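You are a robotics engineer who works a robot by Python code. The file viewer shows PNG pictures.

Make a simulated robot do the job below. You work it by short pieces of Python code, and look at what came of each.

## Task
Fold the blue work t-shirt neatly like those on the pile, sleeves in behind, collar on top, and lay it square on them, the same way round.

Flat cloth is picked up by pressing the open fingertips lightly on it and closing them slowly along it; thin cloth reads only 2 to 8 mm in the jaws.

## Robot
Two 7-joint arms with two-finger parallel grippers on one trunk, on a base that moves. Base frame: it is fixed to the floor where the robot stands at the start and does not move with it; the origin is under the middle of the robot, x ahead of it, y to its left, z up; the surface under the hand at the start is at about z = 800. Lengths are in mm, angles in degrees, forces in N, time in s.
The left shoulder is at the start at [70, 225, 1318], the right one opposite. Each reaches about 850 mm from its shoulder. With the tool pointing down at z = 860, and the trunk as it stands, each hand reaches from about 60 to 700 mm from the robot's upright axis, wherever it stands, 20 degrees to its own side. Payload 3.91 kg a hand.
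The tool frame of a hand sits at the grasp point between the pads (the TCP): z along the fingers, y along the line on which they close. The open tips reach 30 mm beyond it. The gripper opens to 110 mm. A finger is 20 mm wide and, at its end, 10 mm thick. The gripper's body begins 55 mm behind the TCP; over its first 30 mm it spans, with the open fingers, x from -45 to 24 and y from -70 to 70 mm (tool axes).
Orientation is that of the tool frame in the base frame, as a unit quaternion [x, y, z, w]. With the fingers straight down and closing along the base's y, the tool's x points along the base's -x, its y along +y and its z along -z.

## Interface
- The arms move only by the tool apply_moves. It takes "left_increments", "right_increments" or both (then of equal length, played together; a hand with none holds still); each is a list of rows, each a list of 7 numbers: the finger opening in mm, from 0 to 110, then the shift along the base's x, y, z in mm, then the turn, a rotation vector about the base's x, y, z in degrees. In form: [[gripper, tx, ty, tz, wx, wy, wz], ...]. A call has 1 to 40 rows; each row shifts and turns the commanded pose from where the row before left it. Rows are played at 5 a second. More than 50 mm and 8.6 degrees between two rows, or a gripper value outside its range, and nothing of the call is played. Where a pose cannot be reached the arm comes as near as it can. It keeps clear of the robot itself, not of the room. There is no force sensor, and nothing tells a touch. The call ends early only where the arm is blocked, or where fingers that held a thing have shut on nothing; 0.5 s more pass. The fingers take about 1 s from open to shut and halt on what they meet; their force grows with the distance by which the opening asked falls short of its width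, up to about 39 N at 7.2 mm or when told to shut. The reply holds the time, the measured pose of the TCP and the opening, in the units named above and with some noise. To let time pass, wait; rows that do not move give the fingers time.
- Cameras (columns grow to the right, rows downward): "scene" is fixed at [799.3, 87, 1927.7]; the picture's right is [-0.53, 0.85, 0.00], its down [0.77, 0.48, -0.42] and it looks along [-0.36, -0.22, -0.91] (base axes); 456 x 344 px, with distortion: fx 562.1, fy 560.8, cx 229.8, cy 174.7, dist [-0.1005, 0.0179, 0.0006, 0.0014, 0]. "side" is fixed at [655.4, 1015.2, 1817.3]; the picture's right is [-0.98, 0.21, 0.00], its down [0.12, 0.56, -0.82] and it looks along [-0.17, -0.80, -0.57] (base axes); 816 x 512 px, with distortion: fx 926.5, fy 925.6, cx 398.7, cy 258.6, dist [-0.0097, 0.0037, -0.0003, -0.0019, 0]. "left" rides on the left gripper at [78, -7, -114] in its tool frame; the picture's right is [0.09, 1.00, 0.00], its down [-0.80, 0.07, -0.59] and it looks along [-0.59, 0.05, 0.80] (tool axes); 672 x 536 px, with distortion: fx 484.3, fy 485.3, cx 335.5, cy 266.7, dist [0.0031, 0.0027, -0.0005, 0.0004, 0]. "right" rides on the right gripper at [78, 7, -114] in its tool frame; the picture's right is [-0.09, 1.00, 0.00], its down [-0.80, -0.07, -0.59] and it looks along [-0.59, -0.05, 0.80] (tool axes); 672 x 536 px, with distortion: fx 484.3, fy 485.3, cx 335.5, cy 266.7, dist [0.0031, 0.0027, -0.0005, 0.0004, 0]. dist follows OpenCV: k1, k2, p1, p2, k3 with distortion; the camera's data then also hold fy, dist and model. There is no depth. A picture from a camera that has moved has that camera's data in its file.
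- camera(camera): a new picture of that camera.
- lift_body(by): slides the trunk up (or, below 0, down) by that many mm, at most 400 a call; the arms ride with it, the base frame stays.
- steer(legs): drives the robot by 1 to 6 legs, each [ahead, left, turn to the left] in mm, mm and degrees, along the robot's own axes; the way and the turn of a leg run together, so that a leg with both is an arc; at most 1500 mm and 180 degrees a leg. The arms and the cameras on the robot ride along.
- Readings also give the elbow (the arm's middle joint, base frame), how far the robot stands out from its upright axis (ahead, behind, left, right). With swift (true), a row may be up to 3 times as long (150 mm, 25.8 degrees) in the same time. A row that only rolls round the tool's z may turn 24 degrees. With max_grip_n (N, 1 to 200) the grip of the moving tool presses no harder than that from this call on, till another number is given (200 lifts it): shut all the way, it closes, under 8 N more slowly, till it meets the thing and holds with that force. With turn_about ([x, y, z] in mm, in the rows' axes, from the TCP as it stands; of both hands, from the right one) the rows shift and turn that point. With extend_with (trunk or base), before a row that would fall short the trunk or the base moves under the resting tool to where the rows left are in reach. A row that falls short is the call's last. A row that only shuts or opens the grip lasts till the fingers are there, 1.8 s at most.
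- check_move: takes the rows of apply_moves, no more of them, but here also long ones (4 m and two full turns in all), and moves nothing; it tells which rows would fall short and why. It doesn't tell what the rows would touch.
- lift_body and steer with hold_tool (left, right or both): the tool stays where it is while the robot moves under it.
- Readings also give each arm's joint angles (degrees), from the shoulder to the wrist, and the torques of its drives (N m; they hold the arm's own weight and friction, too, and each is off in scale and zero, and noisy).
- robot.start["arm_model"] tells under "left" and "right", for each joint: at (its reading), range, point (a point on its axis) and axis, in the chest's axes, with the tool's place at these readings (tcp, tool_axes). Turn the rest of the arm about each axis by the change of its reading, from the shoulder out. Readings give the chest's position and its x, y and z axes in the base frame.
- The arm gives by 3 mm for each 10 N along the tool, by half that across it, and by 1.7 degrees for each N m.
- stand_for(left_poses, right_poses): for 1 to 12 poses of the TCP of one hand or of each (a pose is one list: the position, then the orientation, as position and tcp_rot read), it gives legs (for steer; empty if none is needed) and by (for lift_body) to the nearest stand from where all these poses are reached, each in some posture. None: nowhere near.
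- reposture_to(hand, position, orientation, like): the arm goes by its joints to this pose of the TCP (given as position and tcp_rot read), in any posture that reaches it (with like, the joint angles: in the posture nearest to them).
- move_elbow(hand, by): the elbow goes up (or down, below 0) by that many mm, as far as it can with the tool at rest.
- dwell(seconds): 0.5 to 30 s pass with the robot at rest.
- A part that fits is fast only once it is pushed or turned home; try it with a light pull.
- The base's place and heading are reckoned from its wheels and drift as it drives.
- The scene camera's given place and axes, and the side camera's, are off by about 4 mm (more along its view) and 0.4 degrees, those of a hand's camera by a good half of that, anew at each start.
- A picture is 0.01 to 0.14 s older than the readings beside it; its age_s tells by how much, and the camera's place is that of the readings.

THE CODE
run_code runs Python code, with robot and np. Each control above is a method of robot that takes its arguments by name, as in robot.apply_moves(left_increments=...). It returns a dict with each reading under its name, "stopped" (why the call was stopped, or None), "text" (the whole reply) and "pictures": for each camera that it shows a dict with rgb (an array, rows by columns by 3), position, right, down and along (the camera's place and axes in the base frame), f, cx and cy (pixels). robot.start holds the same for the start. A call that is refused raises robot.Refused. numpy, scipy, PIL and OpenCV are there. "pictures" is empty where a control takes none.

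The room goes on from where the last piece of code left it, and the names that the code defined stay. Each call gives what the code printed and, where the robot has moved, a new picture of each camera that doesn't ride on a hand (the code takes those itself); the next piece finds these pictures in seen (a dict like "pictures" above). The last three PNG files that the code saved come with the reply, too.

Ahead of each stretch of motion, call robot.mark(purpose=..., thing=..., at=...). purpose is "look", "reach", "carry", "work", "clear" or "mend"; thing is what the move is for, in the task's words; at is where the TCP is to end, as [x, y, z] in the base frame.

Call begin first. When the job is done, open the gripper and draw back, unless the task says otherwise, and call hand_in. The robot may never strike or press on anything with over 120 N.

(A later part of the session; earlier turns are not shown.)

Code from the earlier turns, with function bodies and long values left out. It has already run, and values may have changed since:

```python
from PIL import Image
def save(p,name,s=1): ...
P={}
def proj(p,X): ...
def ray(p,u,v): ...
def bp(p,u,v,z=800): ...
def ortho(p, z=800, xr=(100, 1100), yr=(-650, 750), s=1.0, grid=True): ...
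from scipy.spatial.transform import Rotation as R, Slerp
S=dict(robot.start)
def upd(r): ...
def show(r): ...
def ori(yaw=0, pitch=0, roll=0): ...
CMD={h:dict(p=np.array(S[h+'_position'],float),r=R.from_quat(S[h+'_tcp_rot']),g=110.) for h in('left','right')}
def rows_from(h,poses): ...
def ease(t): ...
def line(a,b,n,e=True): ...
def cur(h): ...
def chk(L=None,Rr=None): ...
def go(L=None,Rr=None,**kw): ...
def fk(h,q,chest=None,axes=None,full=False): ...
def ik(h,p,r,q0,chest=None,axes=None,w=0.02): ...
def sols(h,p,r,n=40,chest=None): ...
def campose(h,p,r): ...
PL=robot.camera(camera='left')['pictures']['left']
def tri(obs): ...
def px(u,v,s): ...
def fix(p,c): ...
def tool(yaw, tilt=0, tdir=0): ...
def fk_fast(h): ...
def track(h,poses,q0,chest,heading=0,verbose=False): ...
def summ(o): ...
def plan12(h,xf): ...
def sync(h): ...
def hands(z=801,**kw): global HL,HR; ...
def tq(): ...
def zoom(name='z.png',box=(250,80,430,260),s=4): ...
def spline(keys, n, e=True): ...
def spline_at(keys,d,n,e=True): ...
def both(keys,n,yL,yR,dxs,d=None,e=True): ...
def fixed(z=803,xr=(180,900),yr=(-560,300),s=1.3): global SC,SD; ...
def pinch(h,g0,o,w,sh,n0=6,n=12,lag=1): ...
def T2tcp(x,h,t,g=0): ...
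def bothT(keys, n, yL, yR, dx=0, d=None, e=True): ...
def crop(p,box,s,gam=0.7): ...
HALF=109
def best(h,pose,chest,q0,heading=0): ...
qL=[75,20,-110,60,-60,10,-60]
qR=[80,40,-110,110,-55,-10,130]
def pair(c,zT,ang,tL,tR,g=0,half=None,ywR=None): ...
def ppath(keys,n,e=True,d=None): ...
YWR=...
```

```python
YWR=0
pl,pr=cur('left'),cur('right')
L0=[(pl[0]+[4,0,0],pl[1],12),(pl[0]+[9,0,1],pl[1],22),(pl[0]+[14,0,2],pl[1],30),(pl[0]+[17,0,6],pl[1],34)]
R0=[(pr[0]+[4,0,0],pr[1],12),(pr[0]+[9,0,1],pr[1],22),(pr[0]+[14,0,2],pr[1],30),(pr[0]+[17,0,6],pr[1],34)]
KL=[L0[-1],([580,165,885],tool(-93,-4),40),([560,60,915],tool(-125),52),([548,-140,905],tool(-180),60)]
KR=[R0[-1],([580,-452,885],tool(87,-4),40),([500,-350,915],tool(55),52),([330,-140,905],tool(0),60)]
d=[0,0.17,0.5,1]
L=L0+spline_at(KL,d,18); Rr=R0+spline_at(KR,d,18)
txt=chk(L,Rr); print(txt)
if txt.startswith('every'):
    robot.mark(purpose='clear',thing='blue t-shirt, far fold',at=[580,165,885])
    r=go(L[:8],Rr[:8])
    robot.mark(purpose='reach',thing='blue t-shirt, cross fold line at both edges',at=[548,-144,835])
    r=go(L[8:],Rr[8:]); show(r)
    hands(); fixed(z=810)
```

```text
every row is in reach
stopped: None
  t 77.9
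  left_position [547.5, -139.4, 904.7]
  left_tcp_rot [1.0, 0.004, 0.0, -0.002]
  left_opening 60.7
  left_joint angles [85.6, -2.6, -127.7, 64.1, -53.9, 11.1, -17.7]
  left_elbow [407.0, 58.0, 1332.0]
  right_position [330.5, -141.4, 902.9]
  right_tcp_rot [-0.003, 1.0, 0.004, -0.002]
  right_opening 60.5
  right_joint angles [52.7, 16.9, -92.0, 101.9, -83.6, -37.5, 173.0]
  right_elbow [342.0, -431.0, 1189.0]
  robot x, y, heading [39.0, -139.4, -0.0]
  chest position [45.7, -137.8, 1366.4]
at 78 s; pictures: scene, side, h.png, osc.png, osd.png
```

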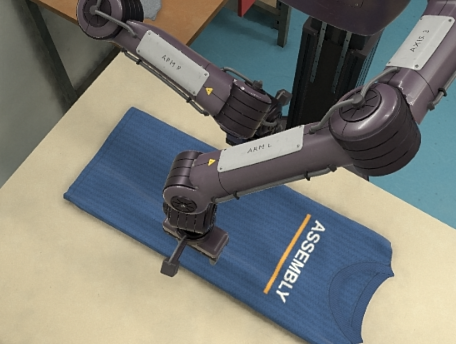

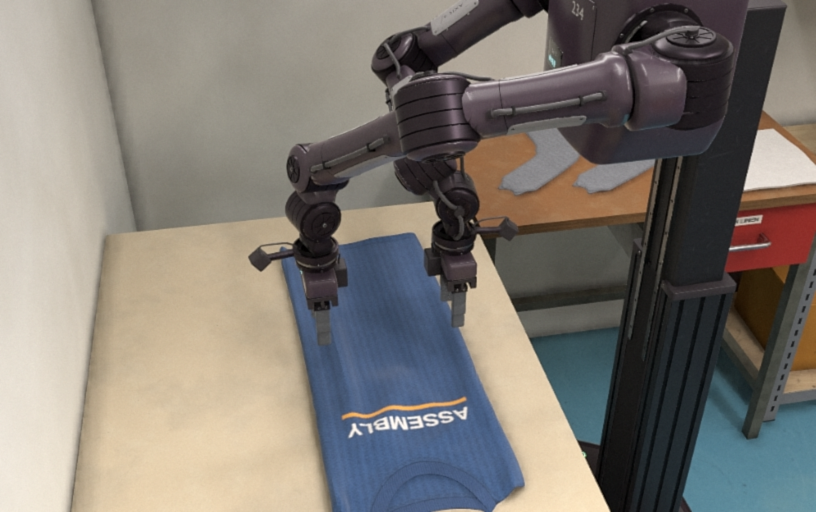

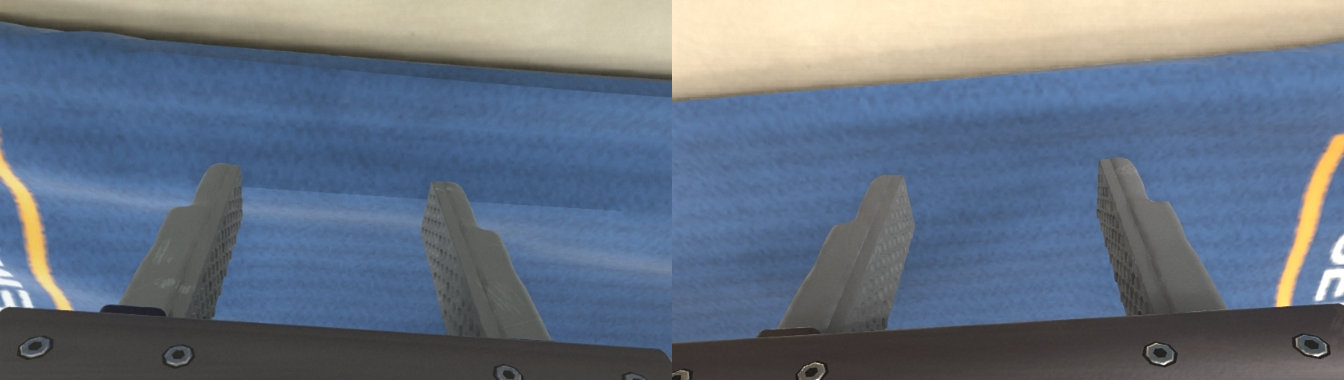

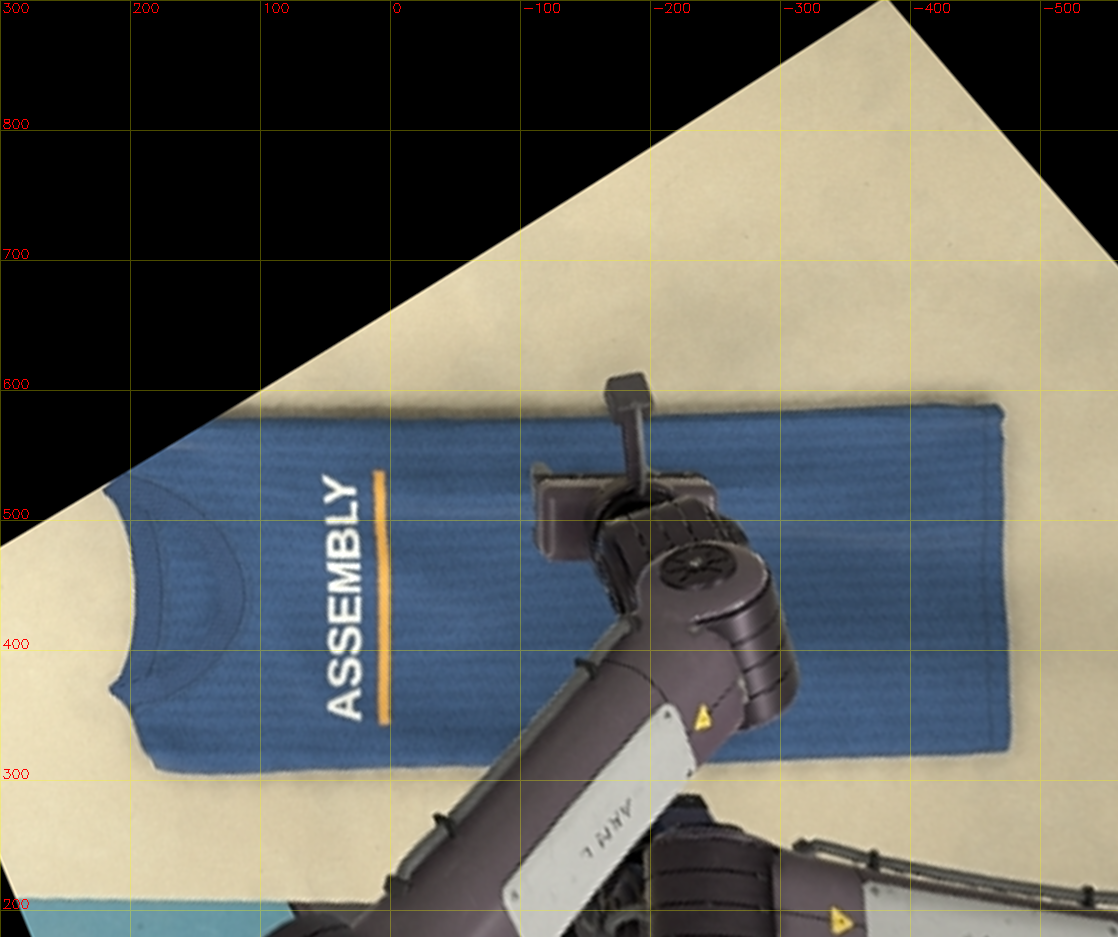

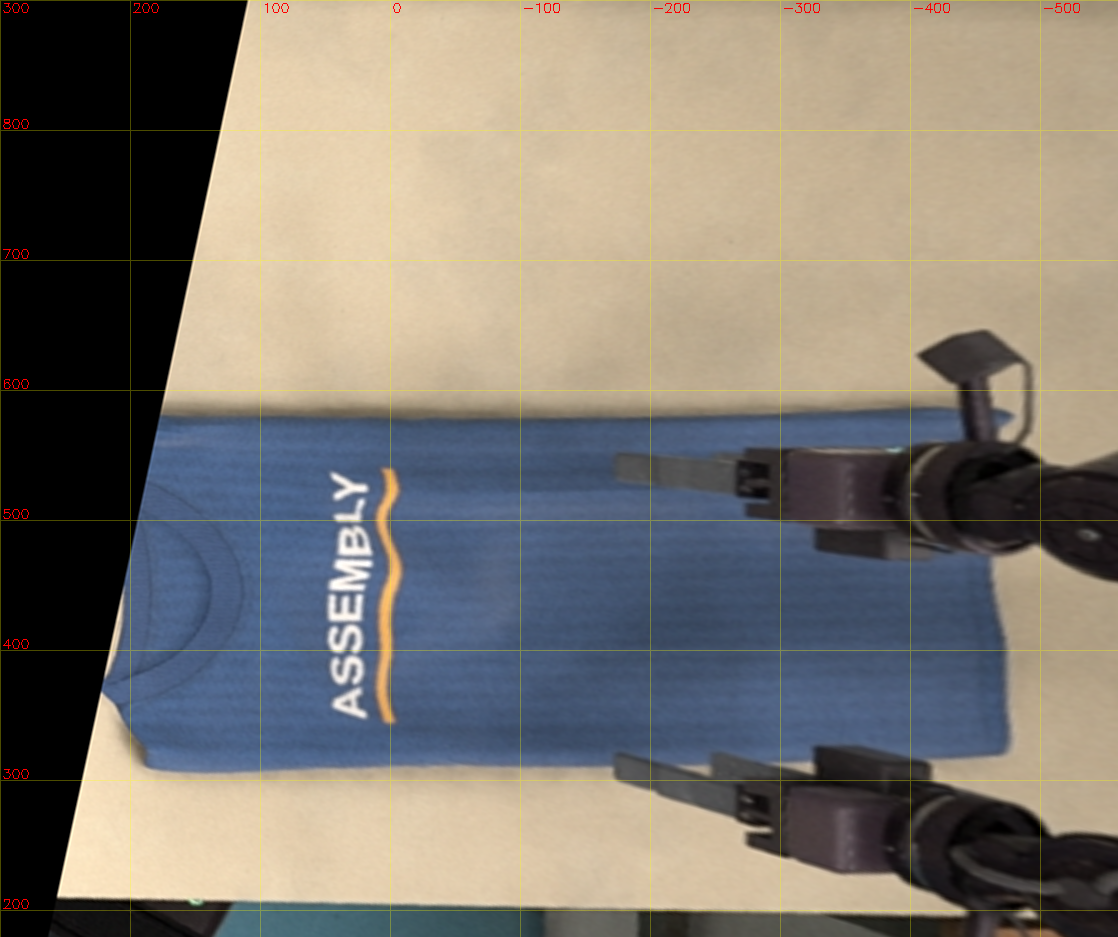

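```python
a=ortho(HL,z=812,xr=(480,640),yr=(-300,20),s=2.5); b=ortho(HR,z=812,xr=(260,420),yr=(-300,20),s=2.5)
Image.fromarray(np.vstack([a,b])).save('o.png')
HALF=110.5; C3=(445.5,-147); A0=1.2
a,b=pair(C3,801.5,A0,0,0)
for keys in([(*C3,801.5,A0,0,0),(465,-137,945,10,0,-15),(485,-120,1065,30,0,-15),(490,-100,1125,60,0,-5),(480,-88,1140,90,0,0)],
            [(*C3,801.5,A0,0,0),(465,-140,945,15,0,-20),(485,-130,1065,40,0,-20),(490,-110,1125,65,0,-10),(480,-100,1140,90,0,0)]):
    L2,R2=ppath(keys,24)
    print(chk(line(cur('left'),a,5)+L2,line(cur('right'),b,5)+R2))
```

```text
every row is in reach
every row is in reach
at 78 s; pictures: scene, side, o.png
```

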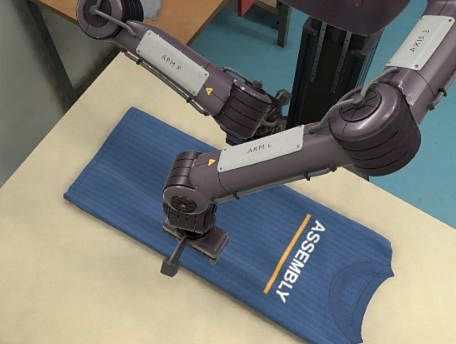

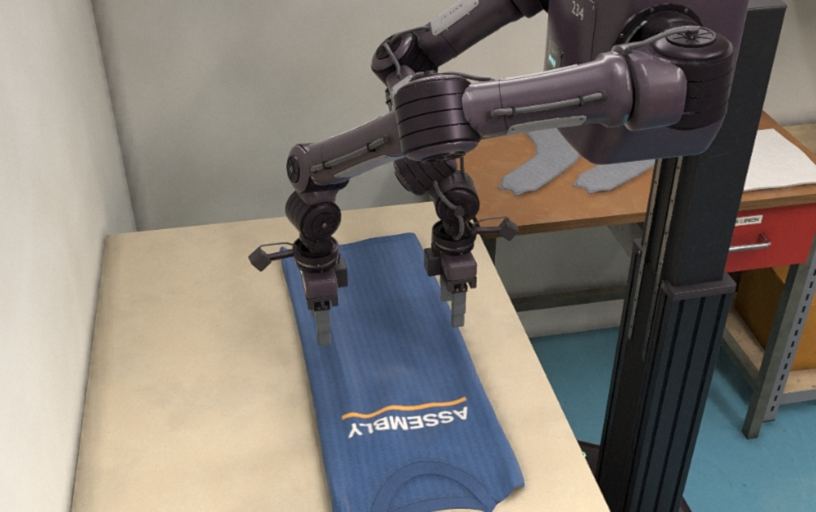

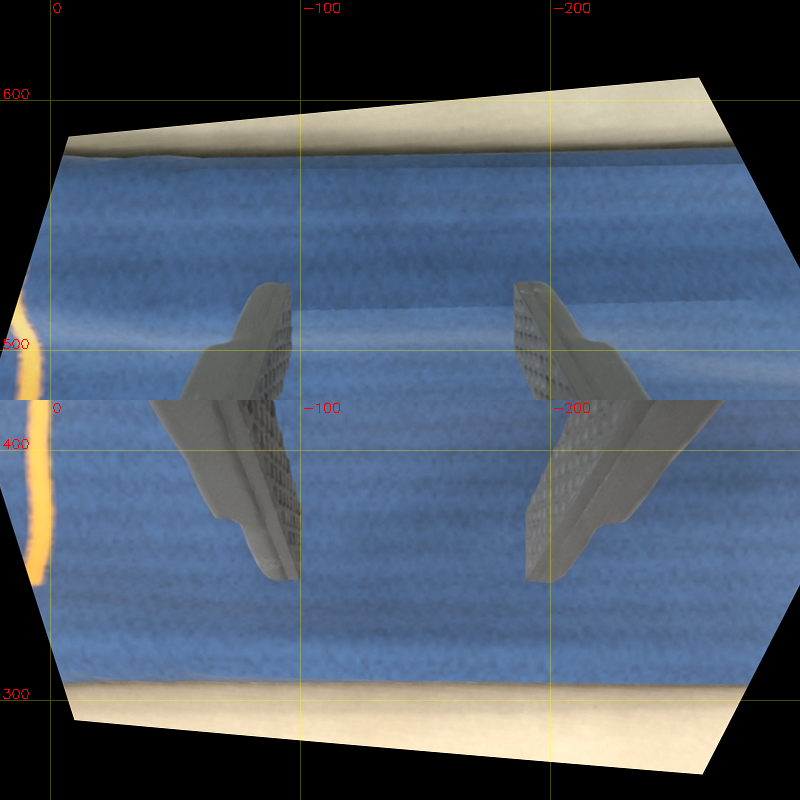

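```python
HALF=111; C3=(442.5,-147); A0=0.8
a,b=pair(C3,802.3,A0,0,0)
L=pinch('left',a[0],a[1],60,[0,26,0],n0=6,n=13)[:-1]; Rr=pinch('right',b[0],b[1],60,[0,26,0],n0=6,n=13)[:-1]
txt=chk(L,Rr); print(txt)
if txt.startswith('every'):
    robot.mark(purpose='reach',thing='blue t-shirt, cross fold line at both edges',at=a[0].round().tolist())
    r=go(L,Rr); show(r)
    hands(); zoom(box=(210,30,470,290),s=3)
```

```text
every row is in reach
stopped: None
  t 87.7
  left_position [553.1, -120.5, 834.5]
  left_tcp_rot [1.0, 0.008, -0.001, 0.004]
  left_opening 7.9
  left_joint angles [73.2, -3.2, -125.6, 49.4, -52.2, 7.9, -28.3]
  left_elbow [393.0, 54.0, 1269.0]
  right_position [331.3, -123.8, 834.5]
  right_tcp_rot [-0.007, 1.0, -0.001, 0.003]
  right_opening 7.5
  right_joint angles [48.8, 12.3, -97.5, 88.5, -70.7, -40.2, 161.2]
  right_elbow [331.0, -407.0, 1169.0]
  robot x, y, heading [39.0, -139.4, -0.0]
  chest position [44.1, -138.4, 1366.4]
at 88 s; pictures: scene, side, h.png, z.png
```

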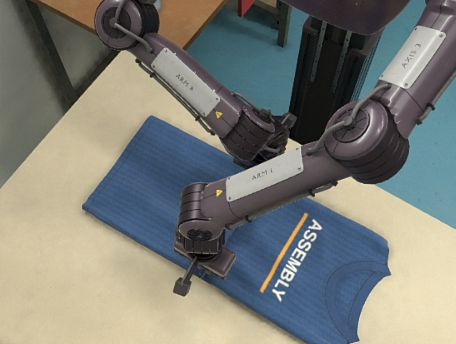

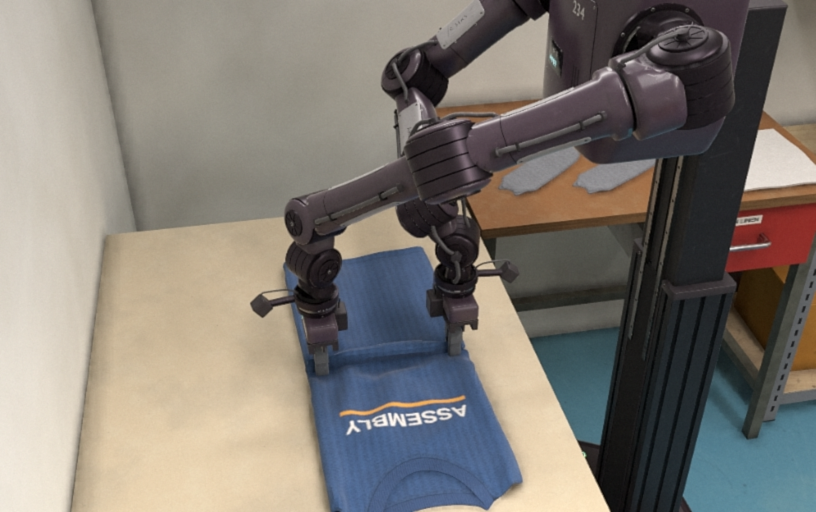

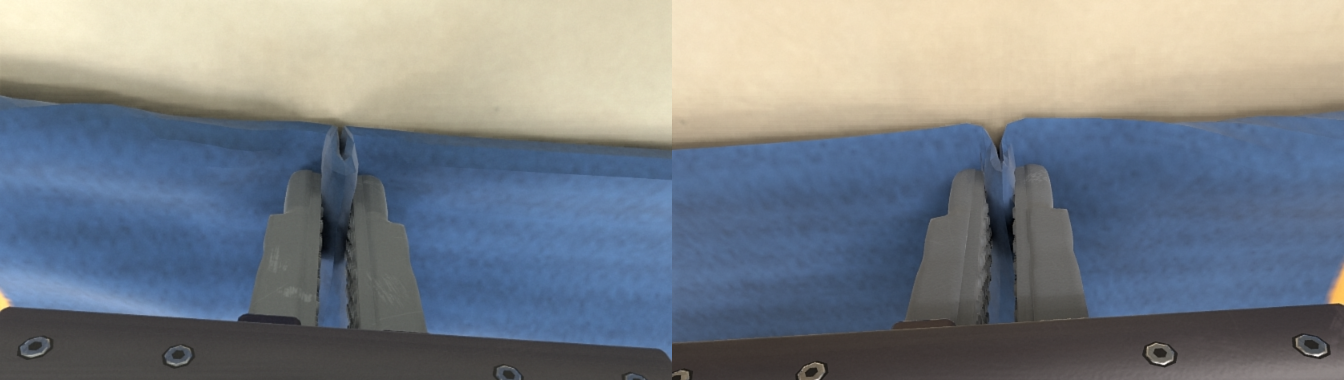

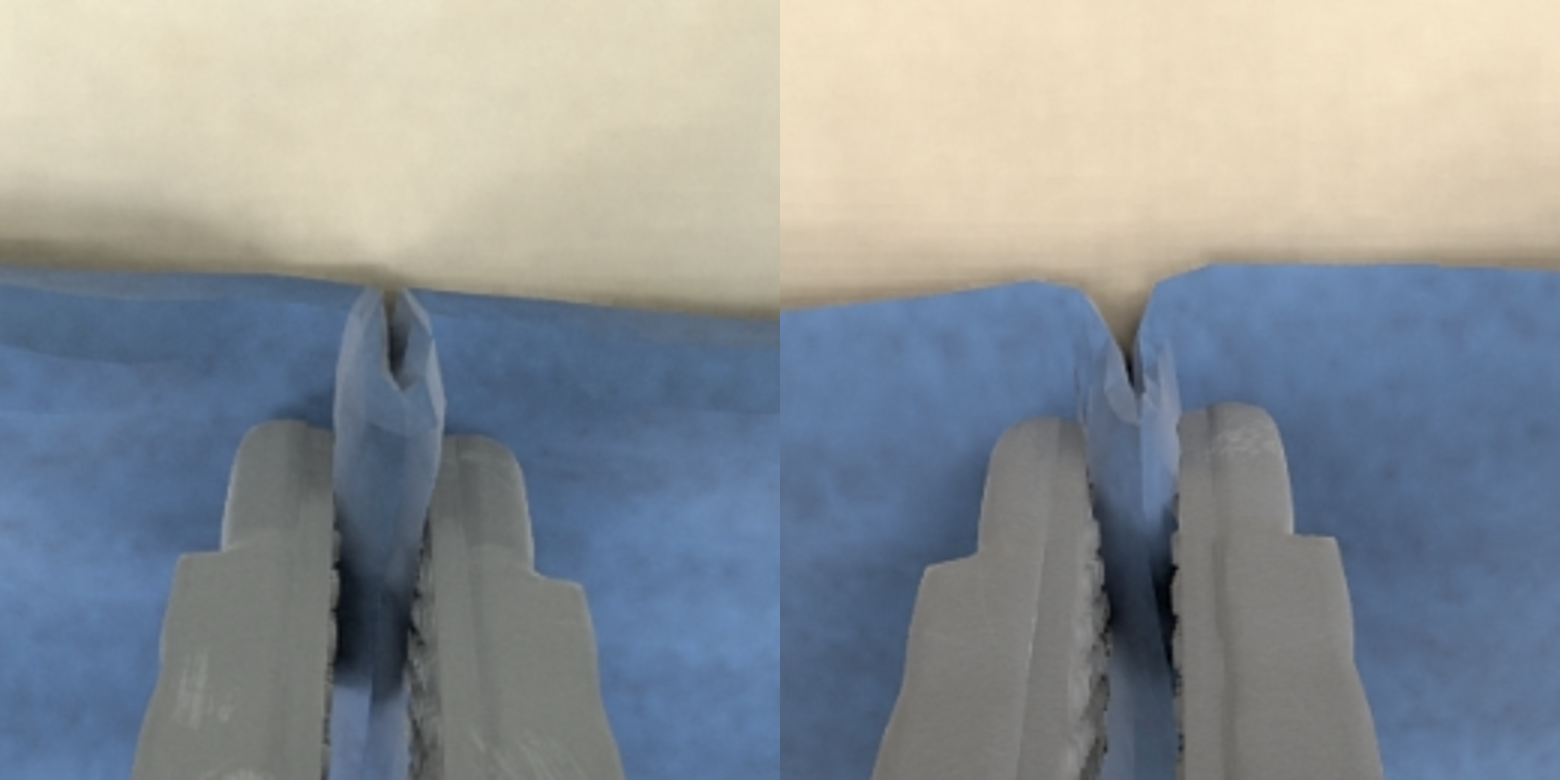

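```python
robot.mark(purpose='work',thing='blue t-shirt: double it, lower half behind, and turn it like the pile',at=[480,11,1245])
r=upd(robot.lift_body(by=75))
for h in CMD: CMD[h]['p']=CMD[h]['p']+[0,0,75]
c=(CMD['left']['p']+CMD['right']['p'])/2
L,Rr=ppath([(c[0],c[1],c[2]-30,A0,0,0),(460,-112,1020,10,0,-12),(480,-104,1140,30,0,-14),(488,-100,1200,60,0,-5),(480,-98,1215,90,0,0)],32)
txt=chk(L,Rr); print(txt)
if txt.startswith('every'):
    r=go(L,Rr); show(r)
    hands()
    save(robot.camera(camera='side')['pictures']['side'],'sd.png',1.8)
    save(robot.camera(camera='scene')['pictures']['scene'],'sc.png',2.5)
```

```text
every row is in reach
stopped: None
  t 96.9
  left_position [479.4, 14.5, 1244.9]
  left_tcp_rot [0.708, 0.706, -0.002, 0.001]
  left_opening 7.7
  left_joint angles [125.6, 36.7, -119.7, 114.3, -71.8, 22.5, 73.8]
  left_elbow [320.0, 253.0, 1580.0]
  right_position [480.3, -207.9, 1244.6]
  right_tcp_rot [0.708, -0.706, 0.0, 0.001]
  right_opening 7.0
  right_joint angles [122.8, 22.8, -115.5, 108.5, -69.3, 24.6, 83.3]
  right_elbow [352.0, -462.0, 1588.0]
  robot x, y, heading [39.0, -139.4, -0.0]
  chest position [46.2, -136.6, 1441.4]
at 98 s; pictures: scene, side, h.png, sd.png, sc.png
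```

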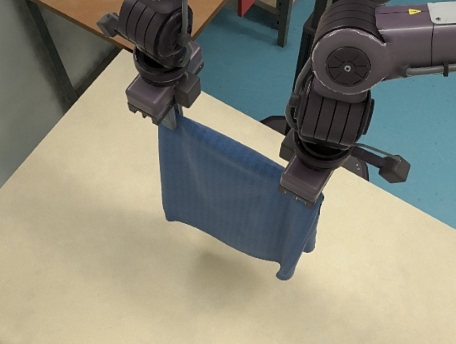

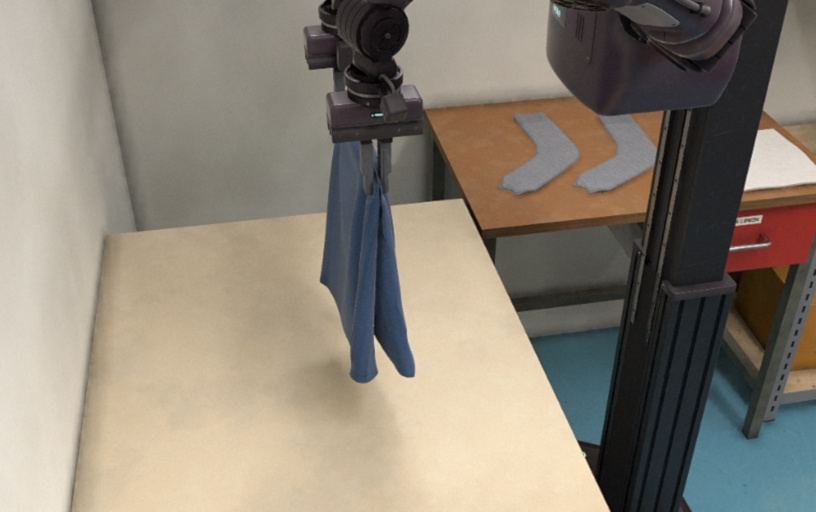

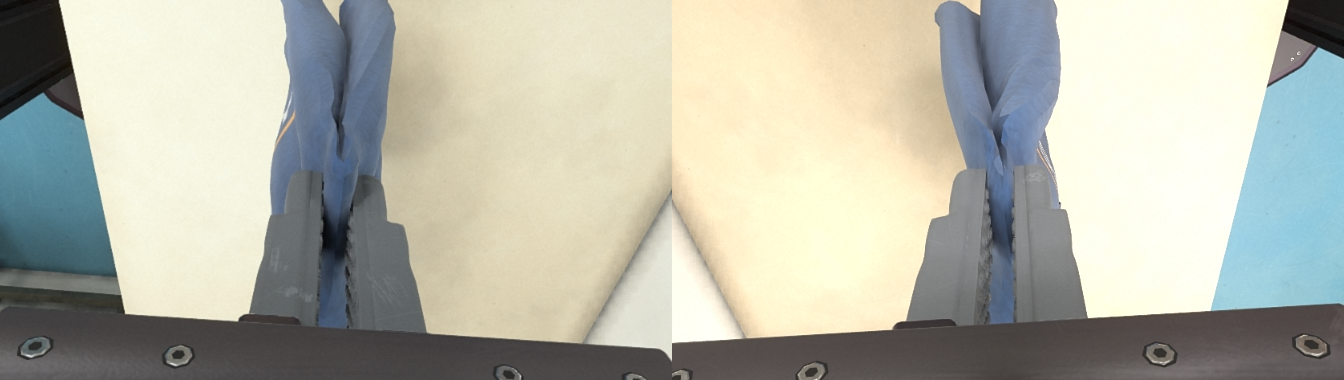

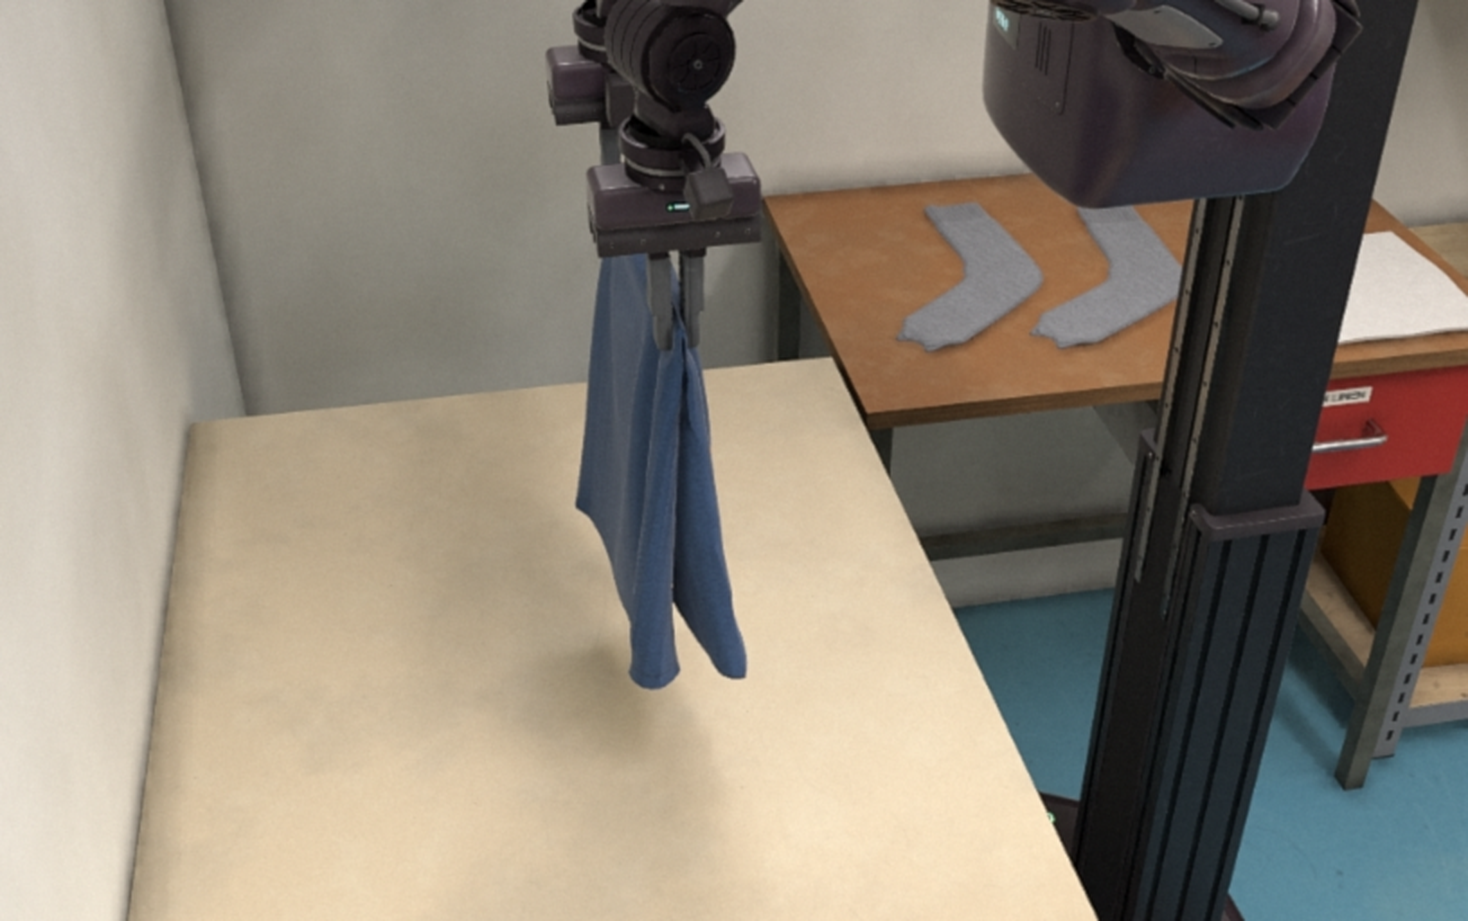

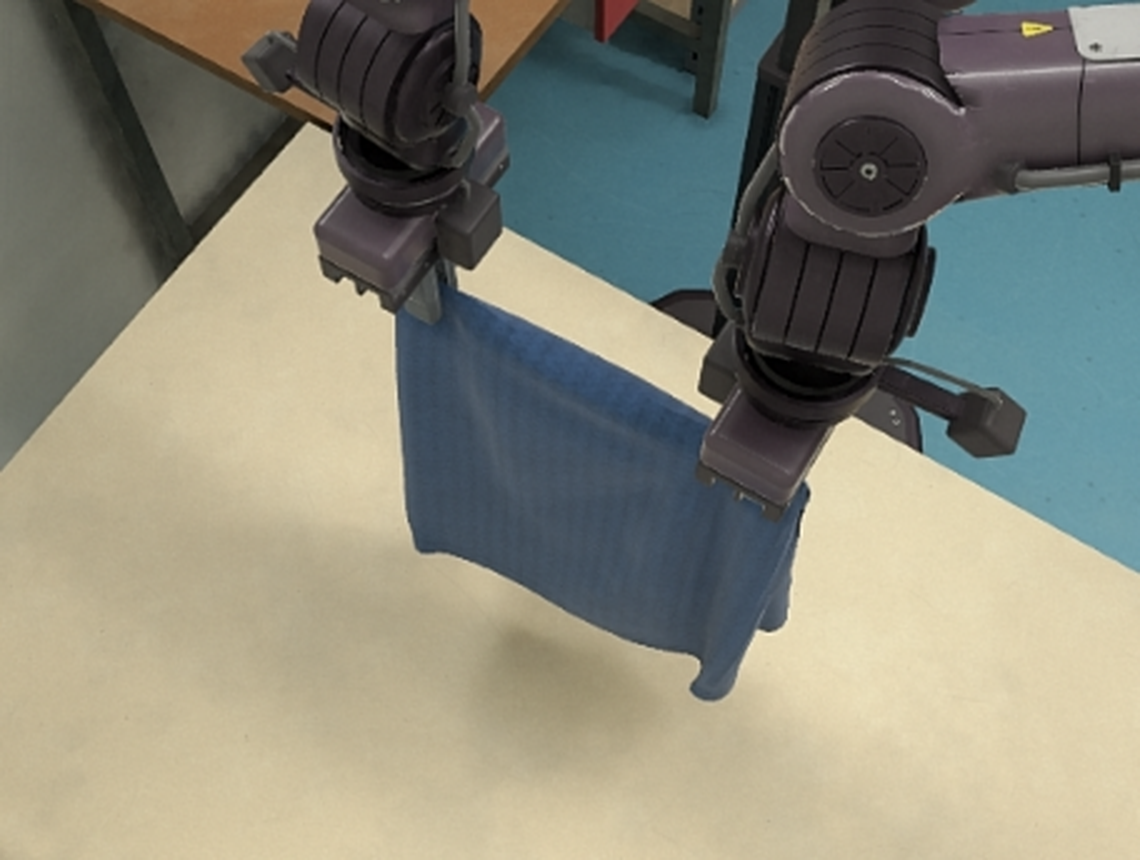

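```python
fixed()
print('hem left',tri([(SC,*px(710,696,2.5)),(SD,*px(652,686,1.8))]))
print('hem right',tri([(SC,*px(420,550,2.5)),(SD,*px(579,508,1.8))]))
print('shoulder left',tri([(SC,*px(775,628,2.5)),(SD,*px(736,676,1.8))]))
print('column',tri([(SC,*px(771,52,2.5)),(SD,*px(1147,436,1.8))]))
print('crossbar',[bp(HL,u,v,z).round().tolist() for u,v in[(0,290),(120,300)] for z in(150,300)])
CP=(690,406)
lay=[(480,406,1215,90,0,0),(530,406,1165,90,5,5),(610,406,1095,90,12,12),(700,406,1015,90,20,20),(790,406,925,90,25,25),(842,406,872,90,25,25)]
for bx in(100,130,150):
  for by in(360,):
    for dz in(-120,-170,-220):
        s=[]
        for h,i in(('left',0),('right',1)):
            Pp=ppath(lay[:3],6,False)[i]; o1=track(h,Pp,S[h+'_joint angles'],np.array([bx+6,by,1441]))
            Pp=[Pp[-1]]*2+ppath(lay[2:],8,False)[i]; o2=track(h,Pp,o1[-1][3],np.array([bx+6,by,1441+dz]))
            s+=[summ(o1),summ(o2[1:])]
        print(bx,by,dz,s)
```

```text
hem left (array([514.4,  31.5, 904.5]), [[0.7, -1.5], [-2.0, 0.9]])
hem right (array([ 535.7, -215.2,  908.1]), [[0.1, -0.1], [-0.2, 0.1]])
shoulder left (array([448.4,  48.2, 918. ]), [[0.5, -1.0], [-1.4, 0.7]])
column (array([ -25.2, -212.8,  915.6]), [[-1.1, 2.5], [2.7, -2.2]])
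crossbar [[-520.0, -989.0, 150.0], [-396.0, -855.0, 300.0], [-142.0, -999.0, 150.0], [-66.0, -864.0, 300.0]]
100 360 -120 ['err 0 margin 18 (j5 at 0)', 'err 0 margin 20 (j5 at 0)', 'err 0 margin 23 (j5 at 0)', 'err 28 margin 0 (j3 at 8)']
100 360 -170 ['err 0 margin 18 (j5 at 0)', 'err 0 margin 19 (j5 at 0)', 'err 0 margin 23 (j5 at 0)', 'err 0 margin 16 (j2 at 8)']
100 360 -220 ['err 0 margin 18 (j5 at 0)', 'err 0 margin 17 (j5 at 0)', 'err 0 margin 23 (j5 at 0)', 'err 0 margin 21 (j2 at 8)']
130 360 -120 ['err 0 margin 13 (j4 at 0)', 'err 0 margin 20 (j5 at 0)', 'err 0 margin 20 (j4 at 0)', 'err 0 margin 22 (j2 at 8)']
130 360 -170 ['err 0 margin 13 (j4 at 0)', 'err 0 margin 19 (j5 at 0)', 'err 0 margin 20 (j4 at 0)', 'err 0 margin 23 (j5 at 0)']
130 360 -220 ['err 0 margin 13 (j4 at 0)', 'err 0 margin 17 (j5 at 0)', 'err 0 margin 20 (j4 at 0)', 'err 0 margin 22 (j5 at 0)']
150 360 -120 ['err 0 margin 9 (j4 at 0)', 'err 0 margin 19 (j5 at 0)', 'err 0 margin 16 (j4 at 0)', 'err 0 margin 23 (j5 at 0)']
150 360 -170 ['err 0 margin 9 (j4 at 0)', 'err 0 margin 18 (j5 at 0)', 'err 0 margin 16 (j4 at 0)', 'err 0 margin 23 (j5 at 0)']
150 360 -220 ['err 0 margin 9 (j4 at 0)', 'err 0 margin 17 (j5 at 0)', 'err 0 margin 16 (j4 at 0)', 'err 0 margin 22 (j5 at 0)']
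at 98 s; pictures: osc.png, osd.png
```

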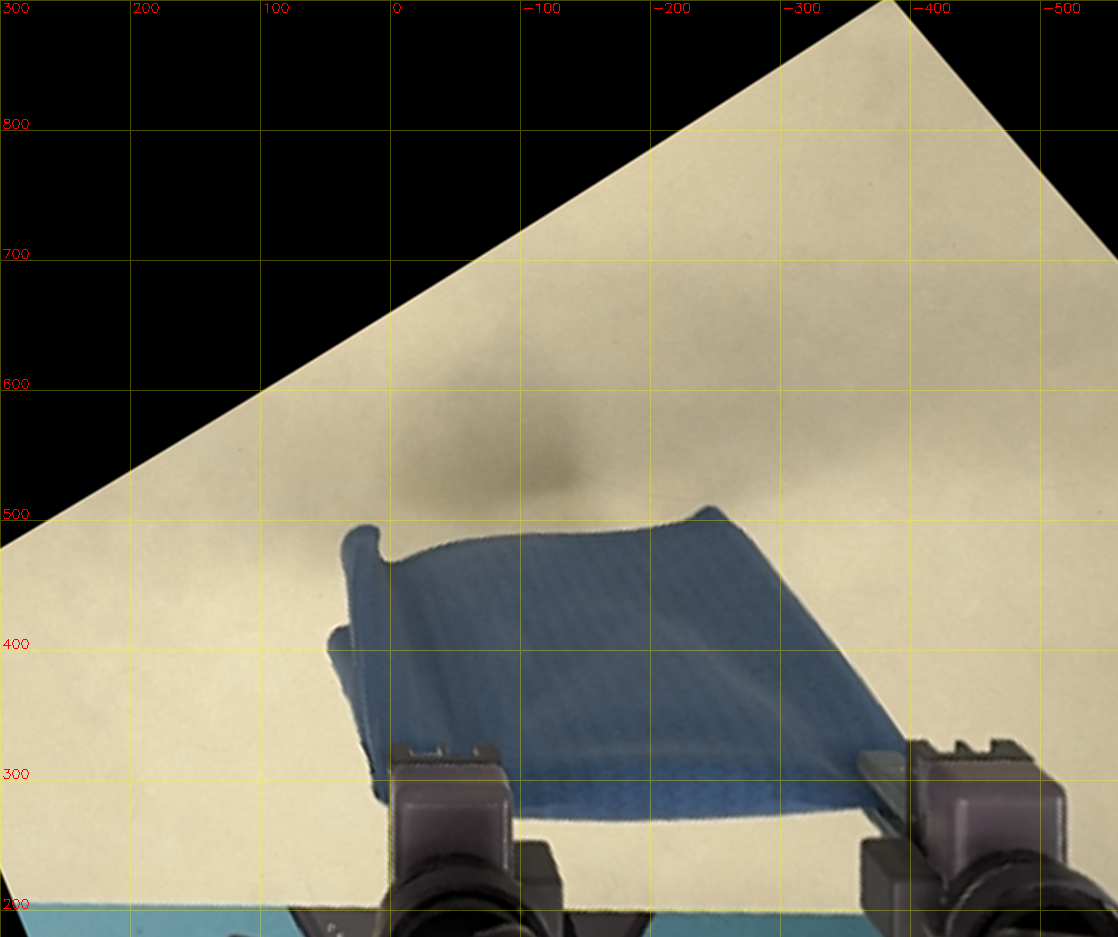

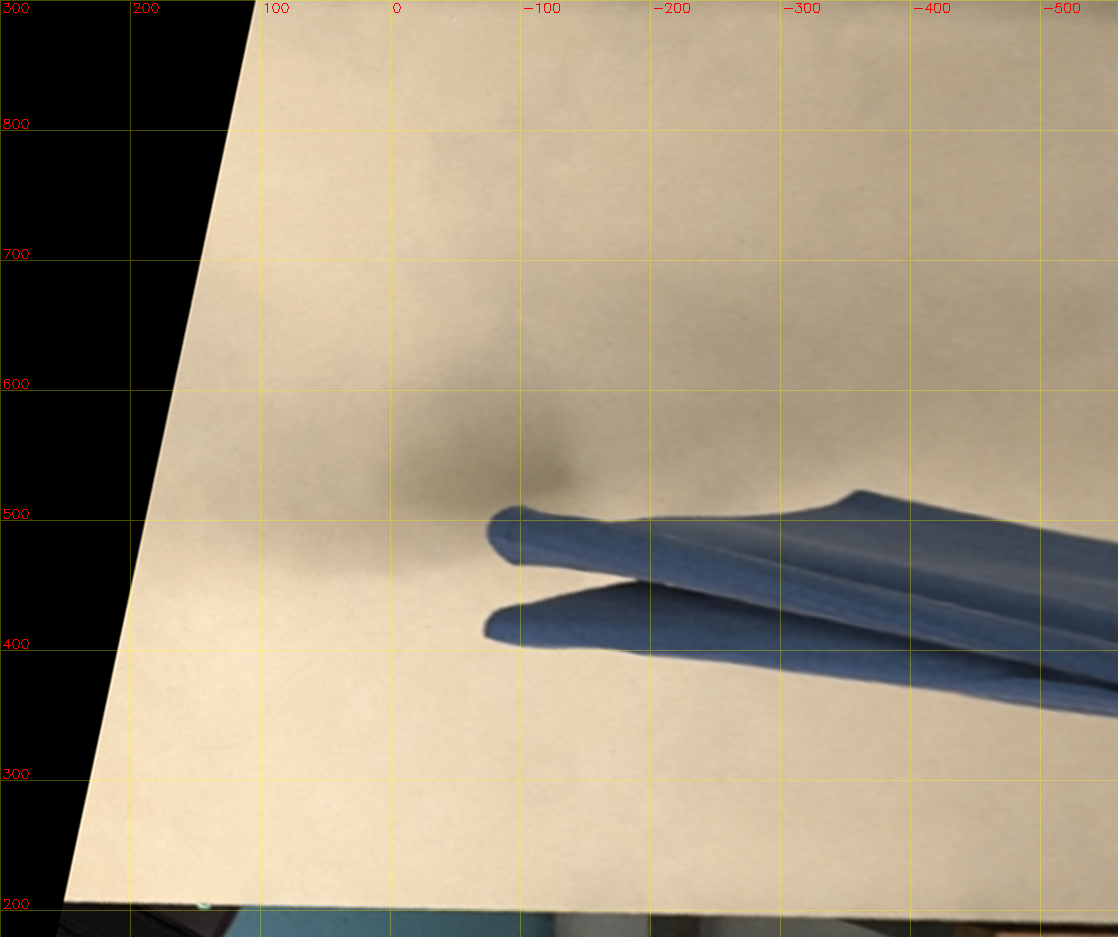

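```python
Image.fromarray(ortho(HR,z=100,xr=(-500,500),yr=(-300,1000),s=0.8)).save('o.png')
```

```text
at 98 s; pictures: o.png
```

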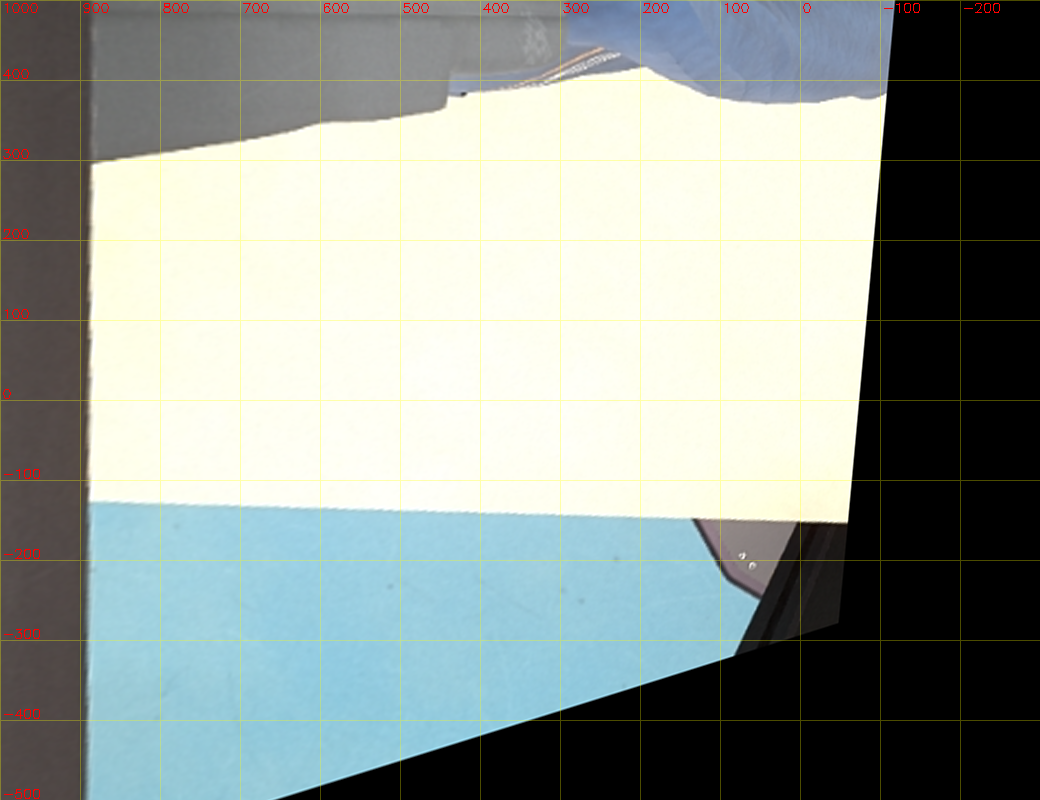

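```python
def ride(r,old):
    # the commanded poses ride with the base
    new=np.array(r['robot x, y, heading']); Rz=R.from_euler('z',new[2]-old[2],degrees=True)
    for h in CMD:
        CMD[h]['p']=Rz.apply(CMD[h]['p']-[old[0],old[1],0])+[new[0],new[1],0]; CMD[h]['r']=Rz*CMD[h]['r']
old=np.array(S['robot x, y, heading'])
robot.mark(purpose='carry',thing='folded blue t-shirt to the pile',at=[455,512,1245])
r=upd(robot.steer(legs=[[-25,498,0]])); ride(r,old); show(r); print(r['text'][:300])
print({h:CMD[h]['p'].round(1) for h in CMD})
hands()
a=ortho(HL,z=852,xr=(350,950),yr=(150,650),s=1.4); b=ortho(HR,z=852,xr=(350,950),yr=(150,650),s=1.4)
Image.fromarray(np.hstack([a,b])).save('o.png')
```

```text
stopped: None
  t 101.0
  left_position [453.3, 512.8, 1245.1]
  left_tcp_rot [0.71, 0.704, -0.001, 0.0]
  left_opening 7.7
  left_joint angles [125.6, 36.6, -119.7, 114.1, -71.8, 22.5, 73.7]
  left_elbow [295.0, 754.0, 1580.0]
  right_position [452.0, 290.0, 1244.7]
  right_tcp_rot [-0.705, 0.709, 0.001, -0.001]
  right_opening 7.0
  right_joint angles [122.9, 22.9, -115.5, 108.6, -69.3, 24.6, 83.3]
  right_elbow [322.0, 39.0, 1588.0]
  robot x, y, heading [11.3, 364.1, -0.5]
  chest position [18.2, 364.5, 1441.4]
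t: 101.0
left_position: [453.3, 512.8, 1245.1]
left_tcp_rot: [0.71, 0.704, -0.001, 0.0]
left_opening: 7.7
left_joint angles: [125.6, 36.6, -119.7, 114.1, -71.8, 22.5, 73.7]
left_joint torques: [13.36, -1.87, 5.53, -3.05, -0.26, 0.03, -0.1]
left_elbow: [295.0, 754.0, 1580.0]
right_position: [452.0, 2
{'left': array([ 453.6,  512.6, 1245. ]), 'right': array([ 451.7,  290.7, 1245. ])}
at 101 s; pictures: scene, side, h.png, o.png
```

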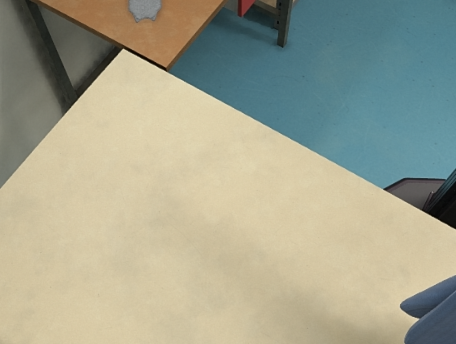

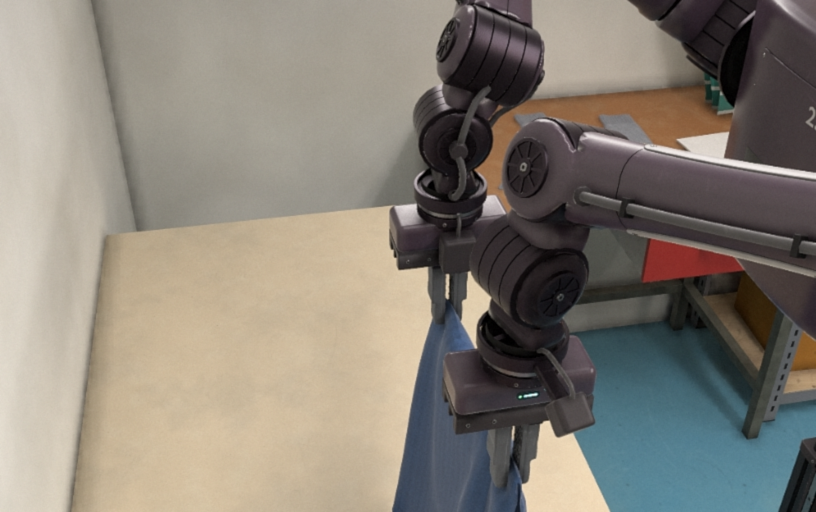

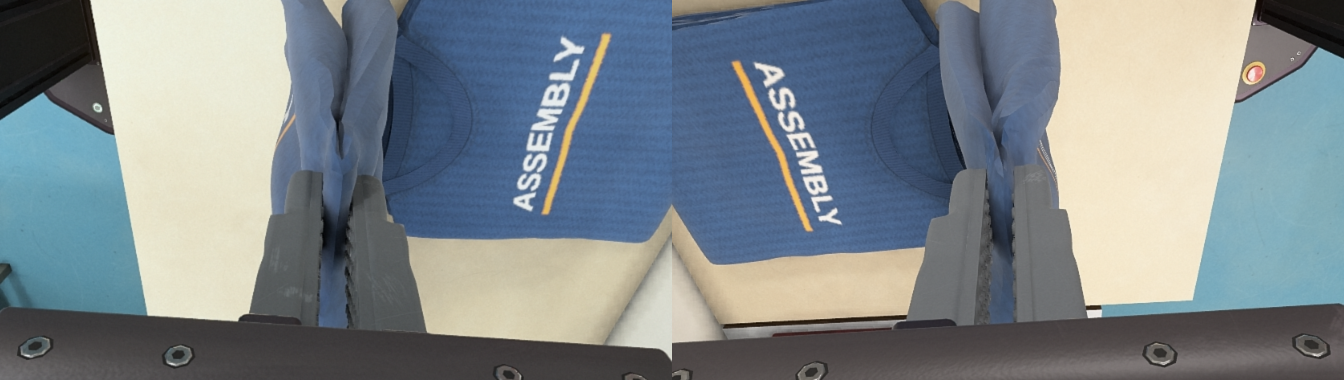

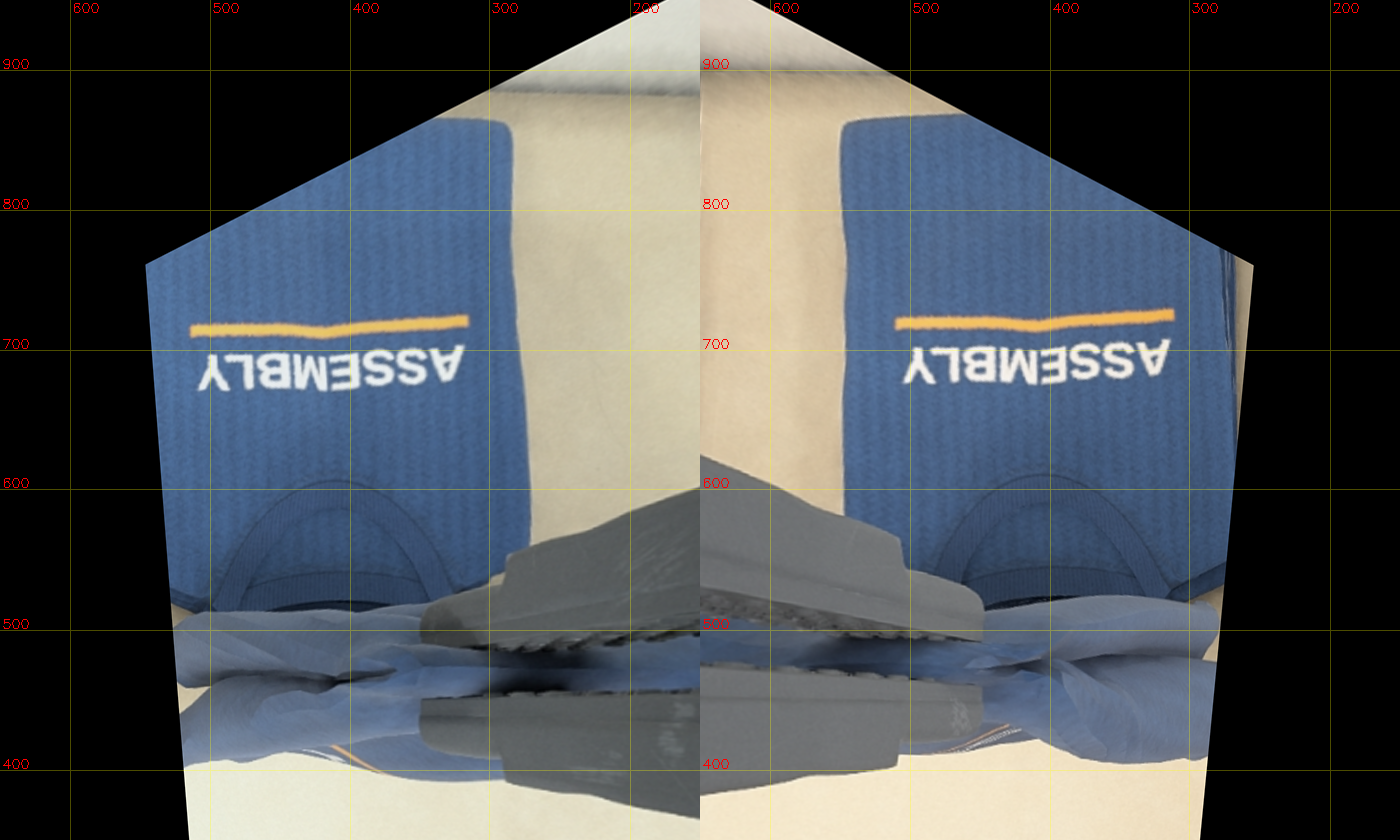

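```python
fixed()
print('bar ends',tri([(HL,606,35),(HR,809-672,230)]),tri([(HL,546,214),(HR,736-672,62)]))
print('fold corners',bp(HL,651,241,855).round(),bp(HR,710-672,263,855).round())
print('table corner',bp(HR,1193-672,298,800).round(), 'edge',bp(HR,1256-672,2,800).round())
print('base corner',tri([(HL,45,94),(SC,411,178)]),tri([(HL,51,105),(SC,411,178)]))
for z in(150,200,250): print(z,[(bp(HL,u,v,z)-[11,364,0]).round().tolist() for u,v in[(45,94),(51,105),(112,133)]],[(bp(HR,u-672,v,z)-[11,364,0]).round().tolist() for u,v in[(1237,102),(1300,72),(1315,55)]])
crop(HR,(480,0,672,330),3,1).save('z1.png'); crop(HL,(0,0,200,330),3,1).save('z2.png'); crop(SC,(340,140,456,260),6,0.8).save('z3.png')
```

```text
bar ends (array([719. , 512.1, 847.1]), [[2.6, 0.4], [1.9, -0.6]]) (array([726.2, 313.4, 848.1]), [[0.7, 0.2], [0.8, -0.2]])
fold corners [864. 290. 855.] [861. 545. 855.]
table corner [211. 712. 800.] edge [200. 317. 800.]
base corner (array([-189.1,  194.9,  227.1]), [[1.7, -0.2], [0.5, -0.8]]) (array([-153.1,  191.1,  284.4]), [[0.4, -0.1], [0.1, -0.2]])
150 [[-248.0, -197.0, 150.0], [-240.0, -223.0, 150.0], [-103.0, -284.0, 150.0]] [[-96.0, 290.0, 150.0], [-232.0, 232.0, 150.0], [-257.0, 197.0, 150.0]]
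200 [[-219.0, -179.0, 200.0], [-212.0, -205.0, 200.0], [-81.0, -263.0, 200.0]] [[-74.0, 272.0, 200.0], [-205.0, 217.0, 200.0], [-228.0, 182.0, 200.0]]
250 [[-191.0, -162.0, 250.0], [-184.0, -186.0, 250.0], [-58.0, -242.0, 250.0]] [[-52.0, 254.0, 250.0], [-177.0, 201.0, 250.0], [-200.0, 168.0, 250.0]]
at 102 s; pictures: z1.png, z2.png, z3.png
```

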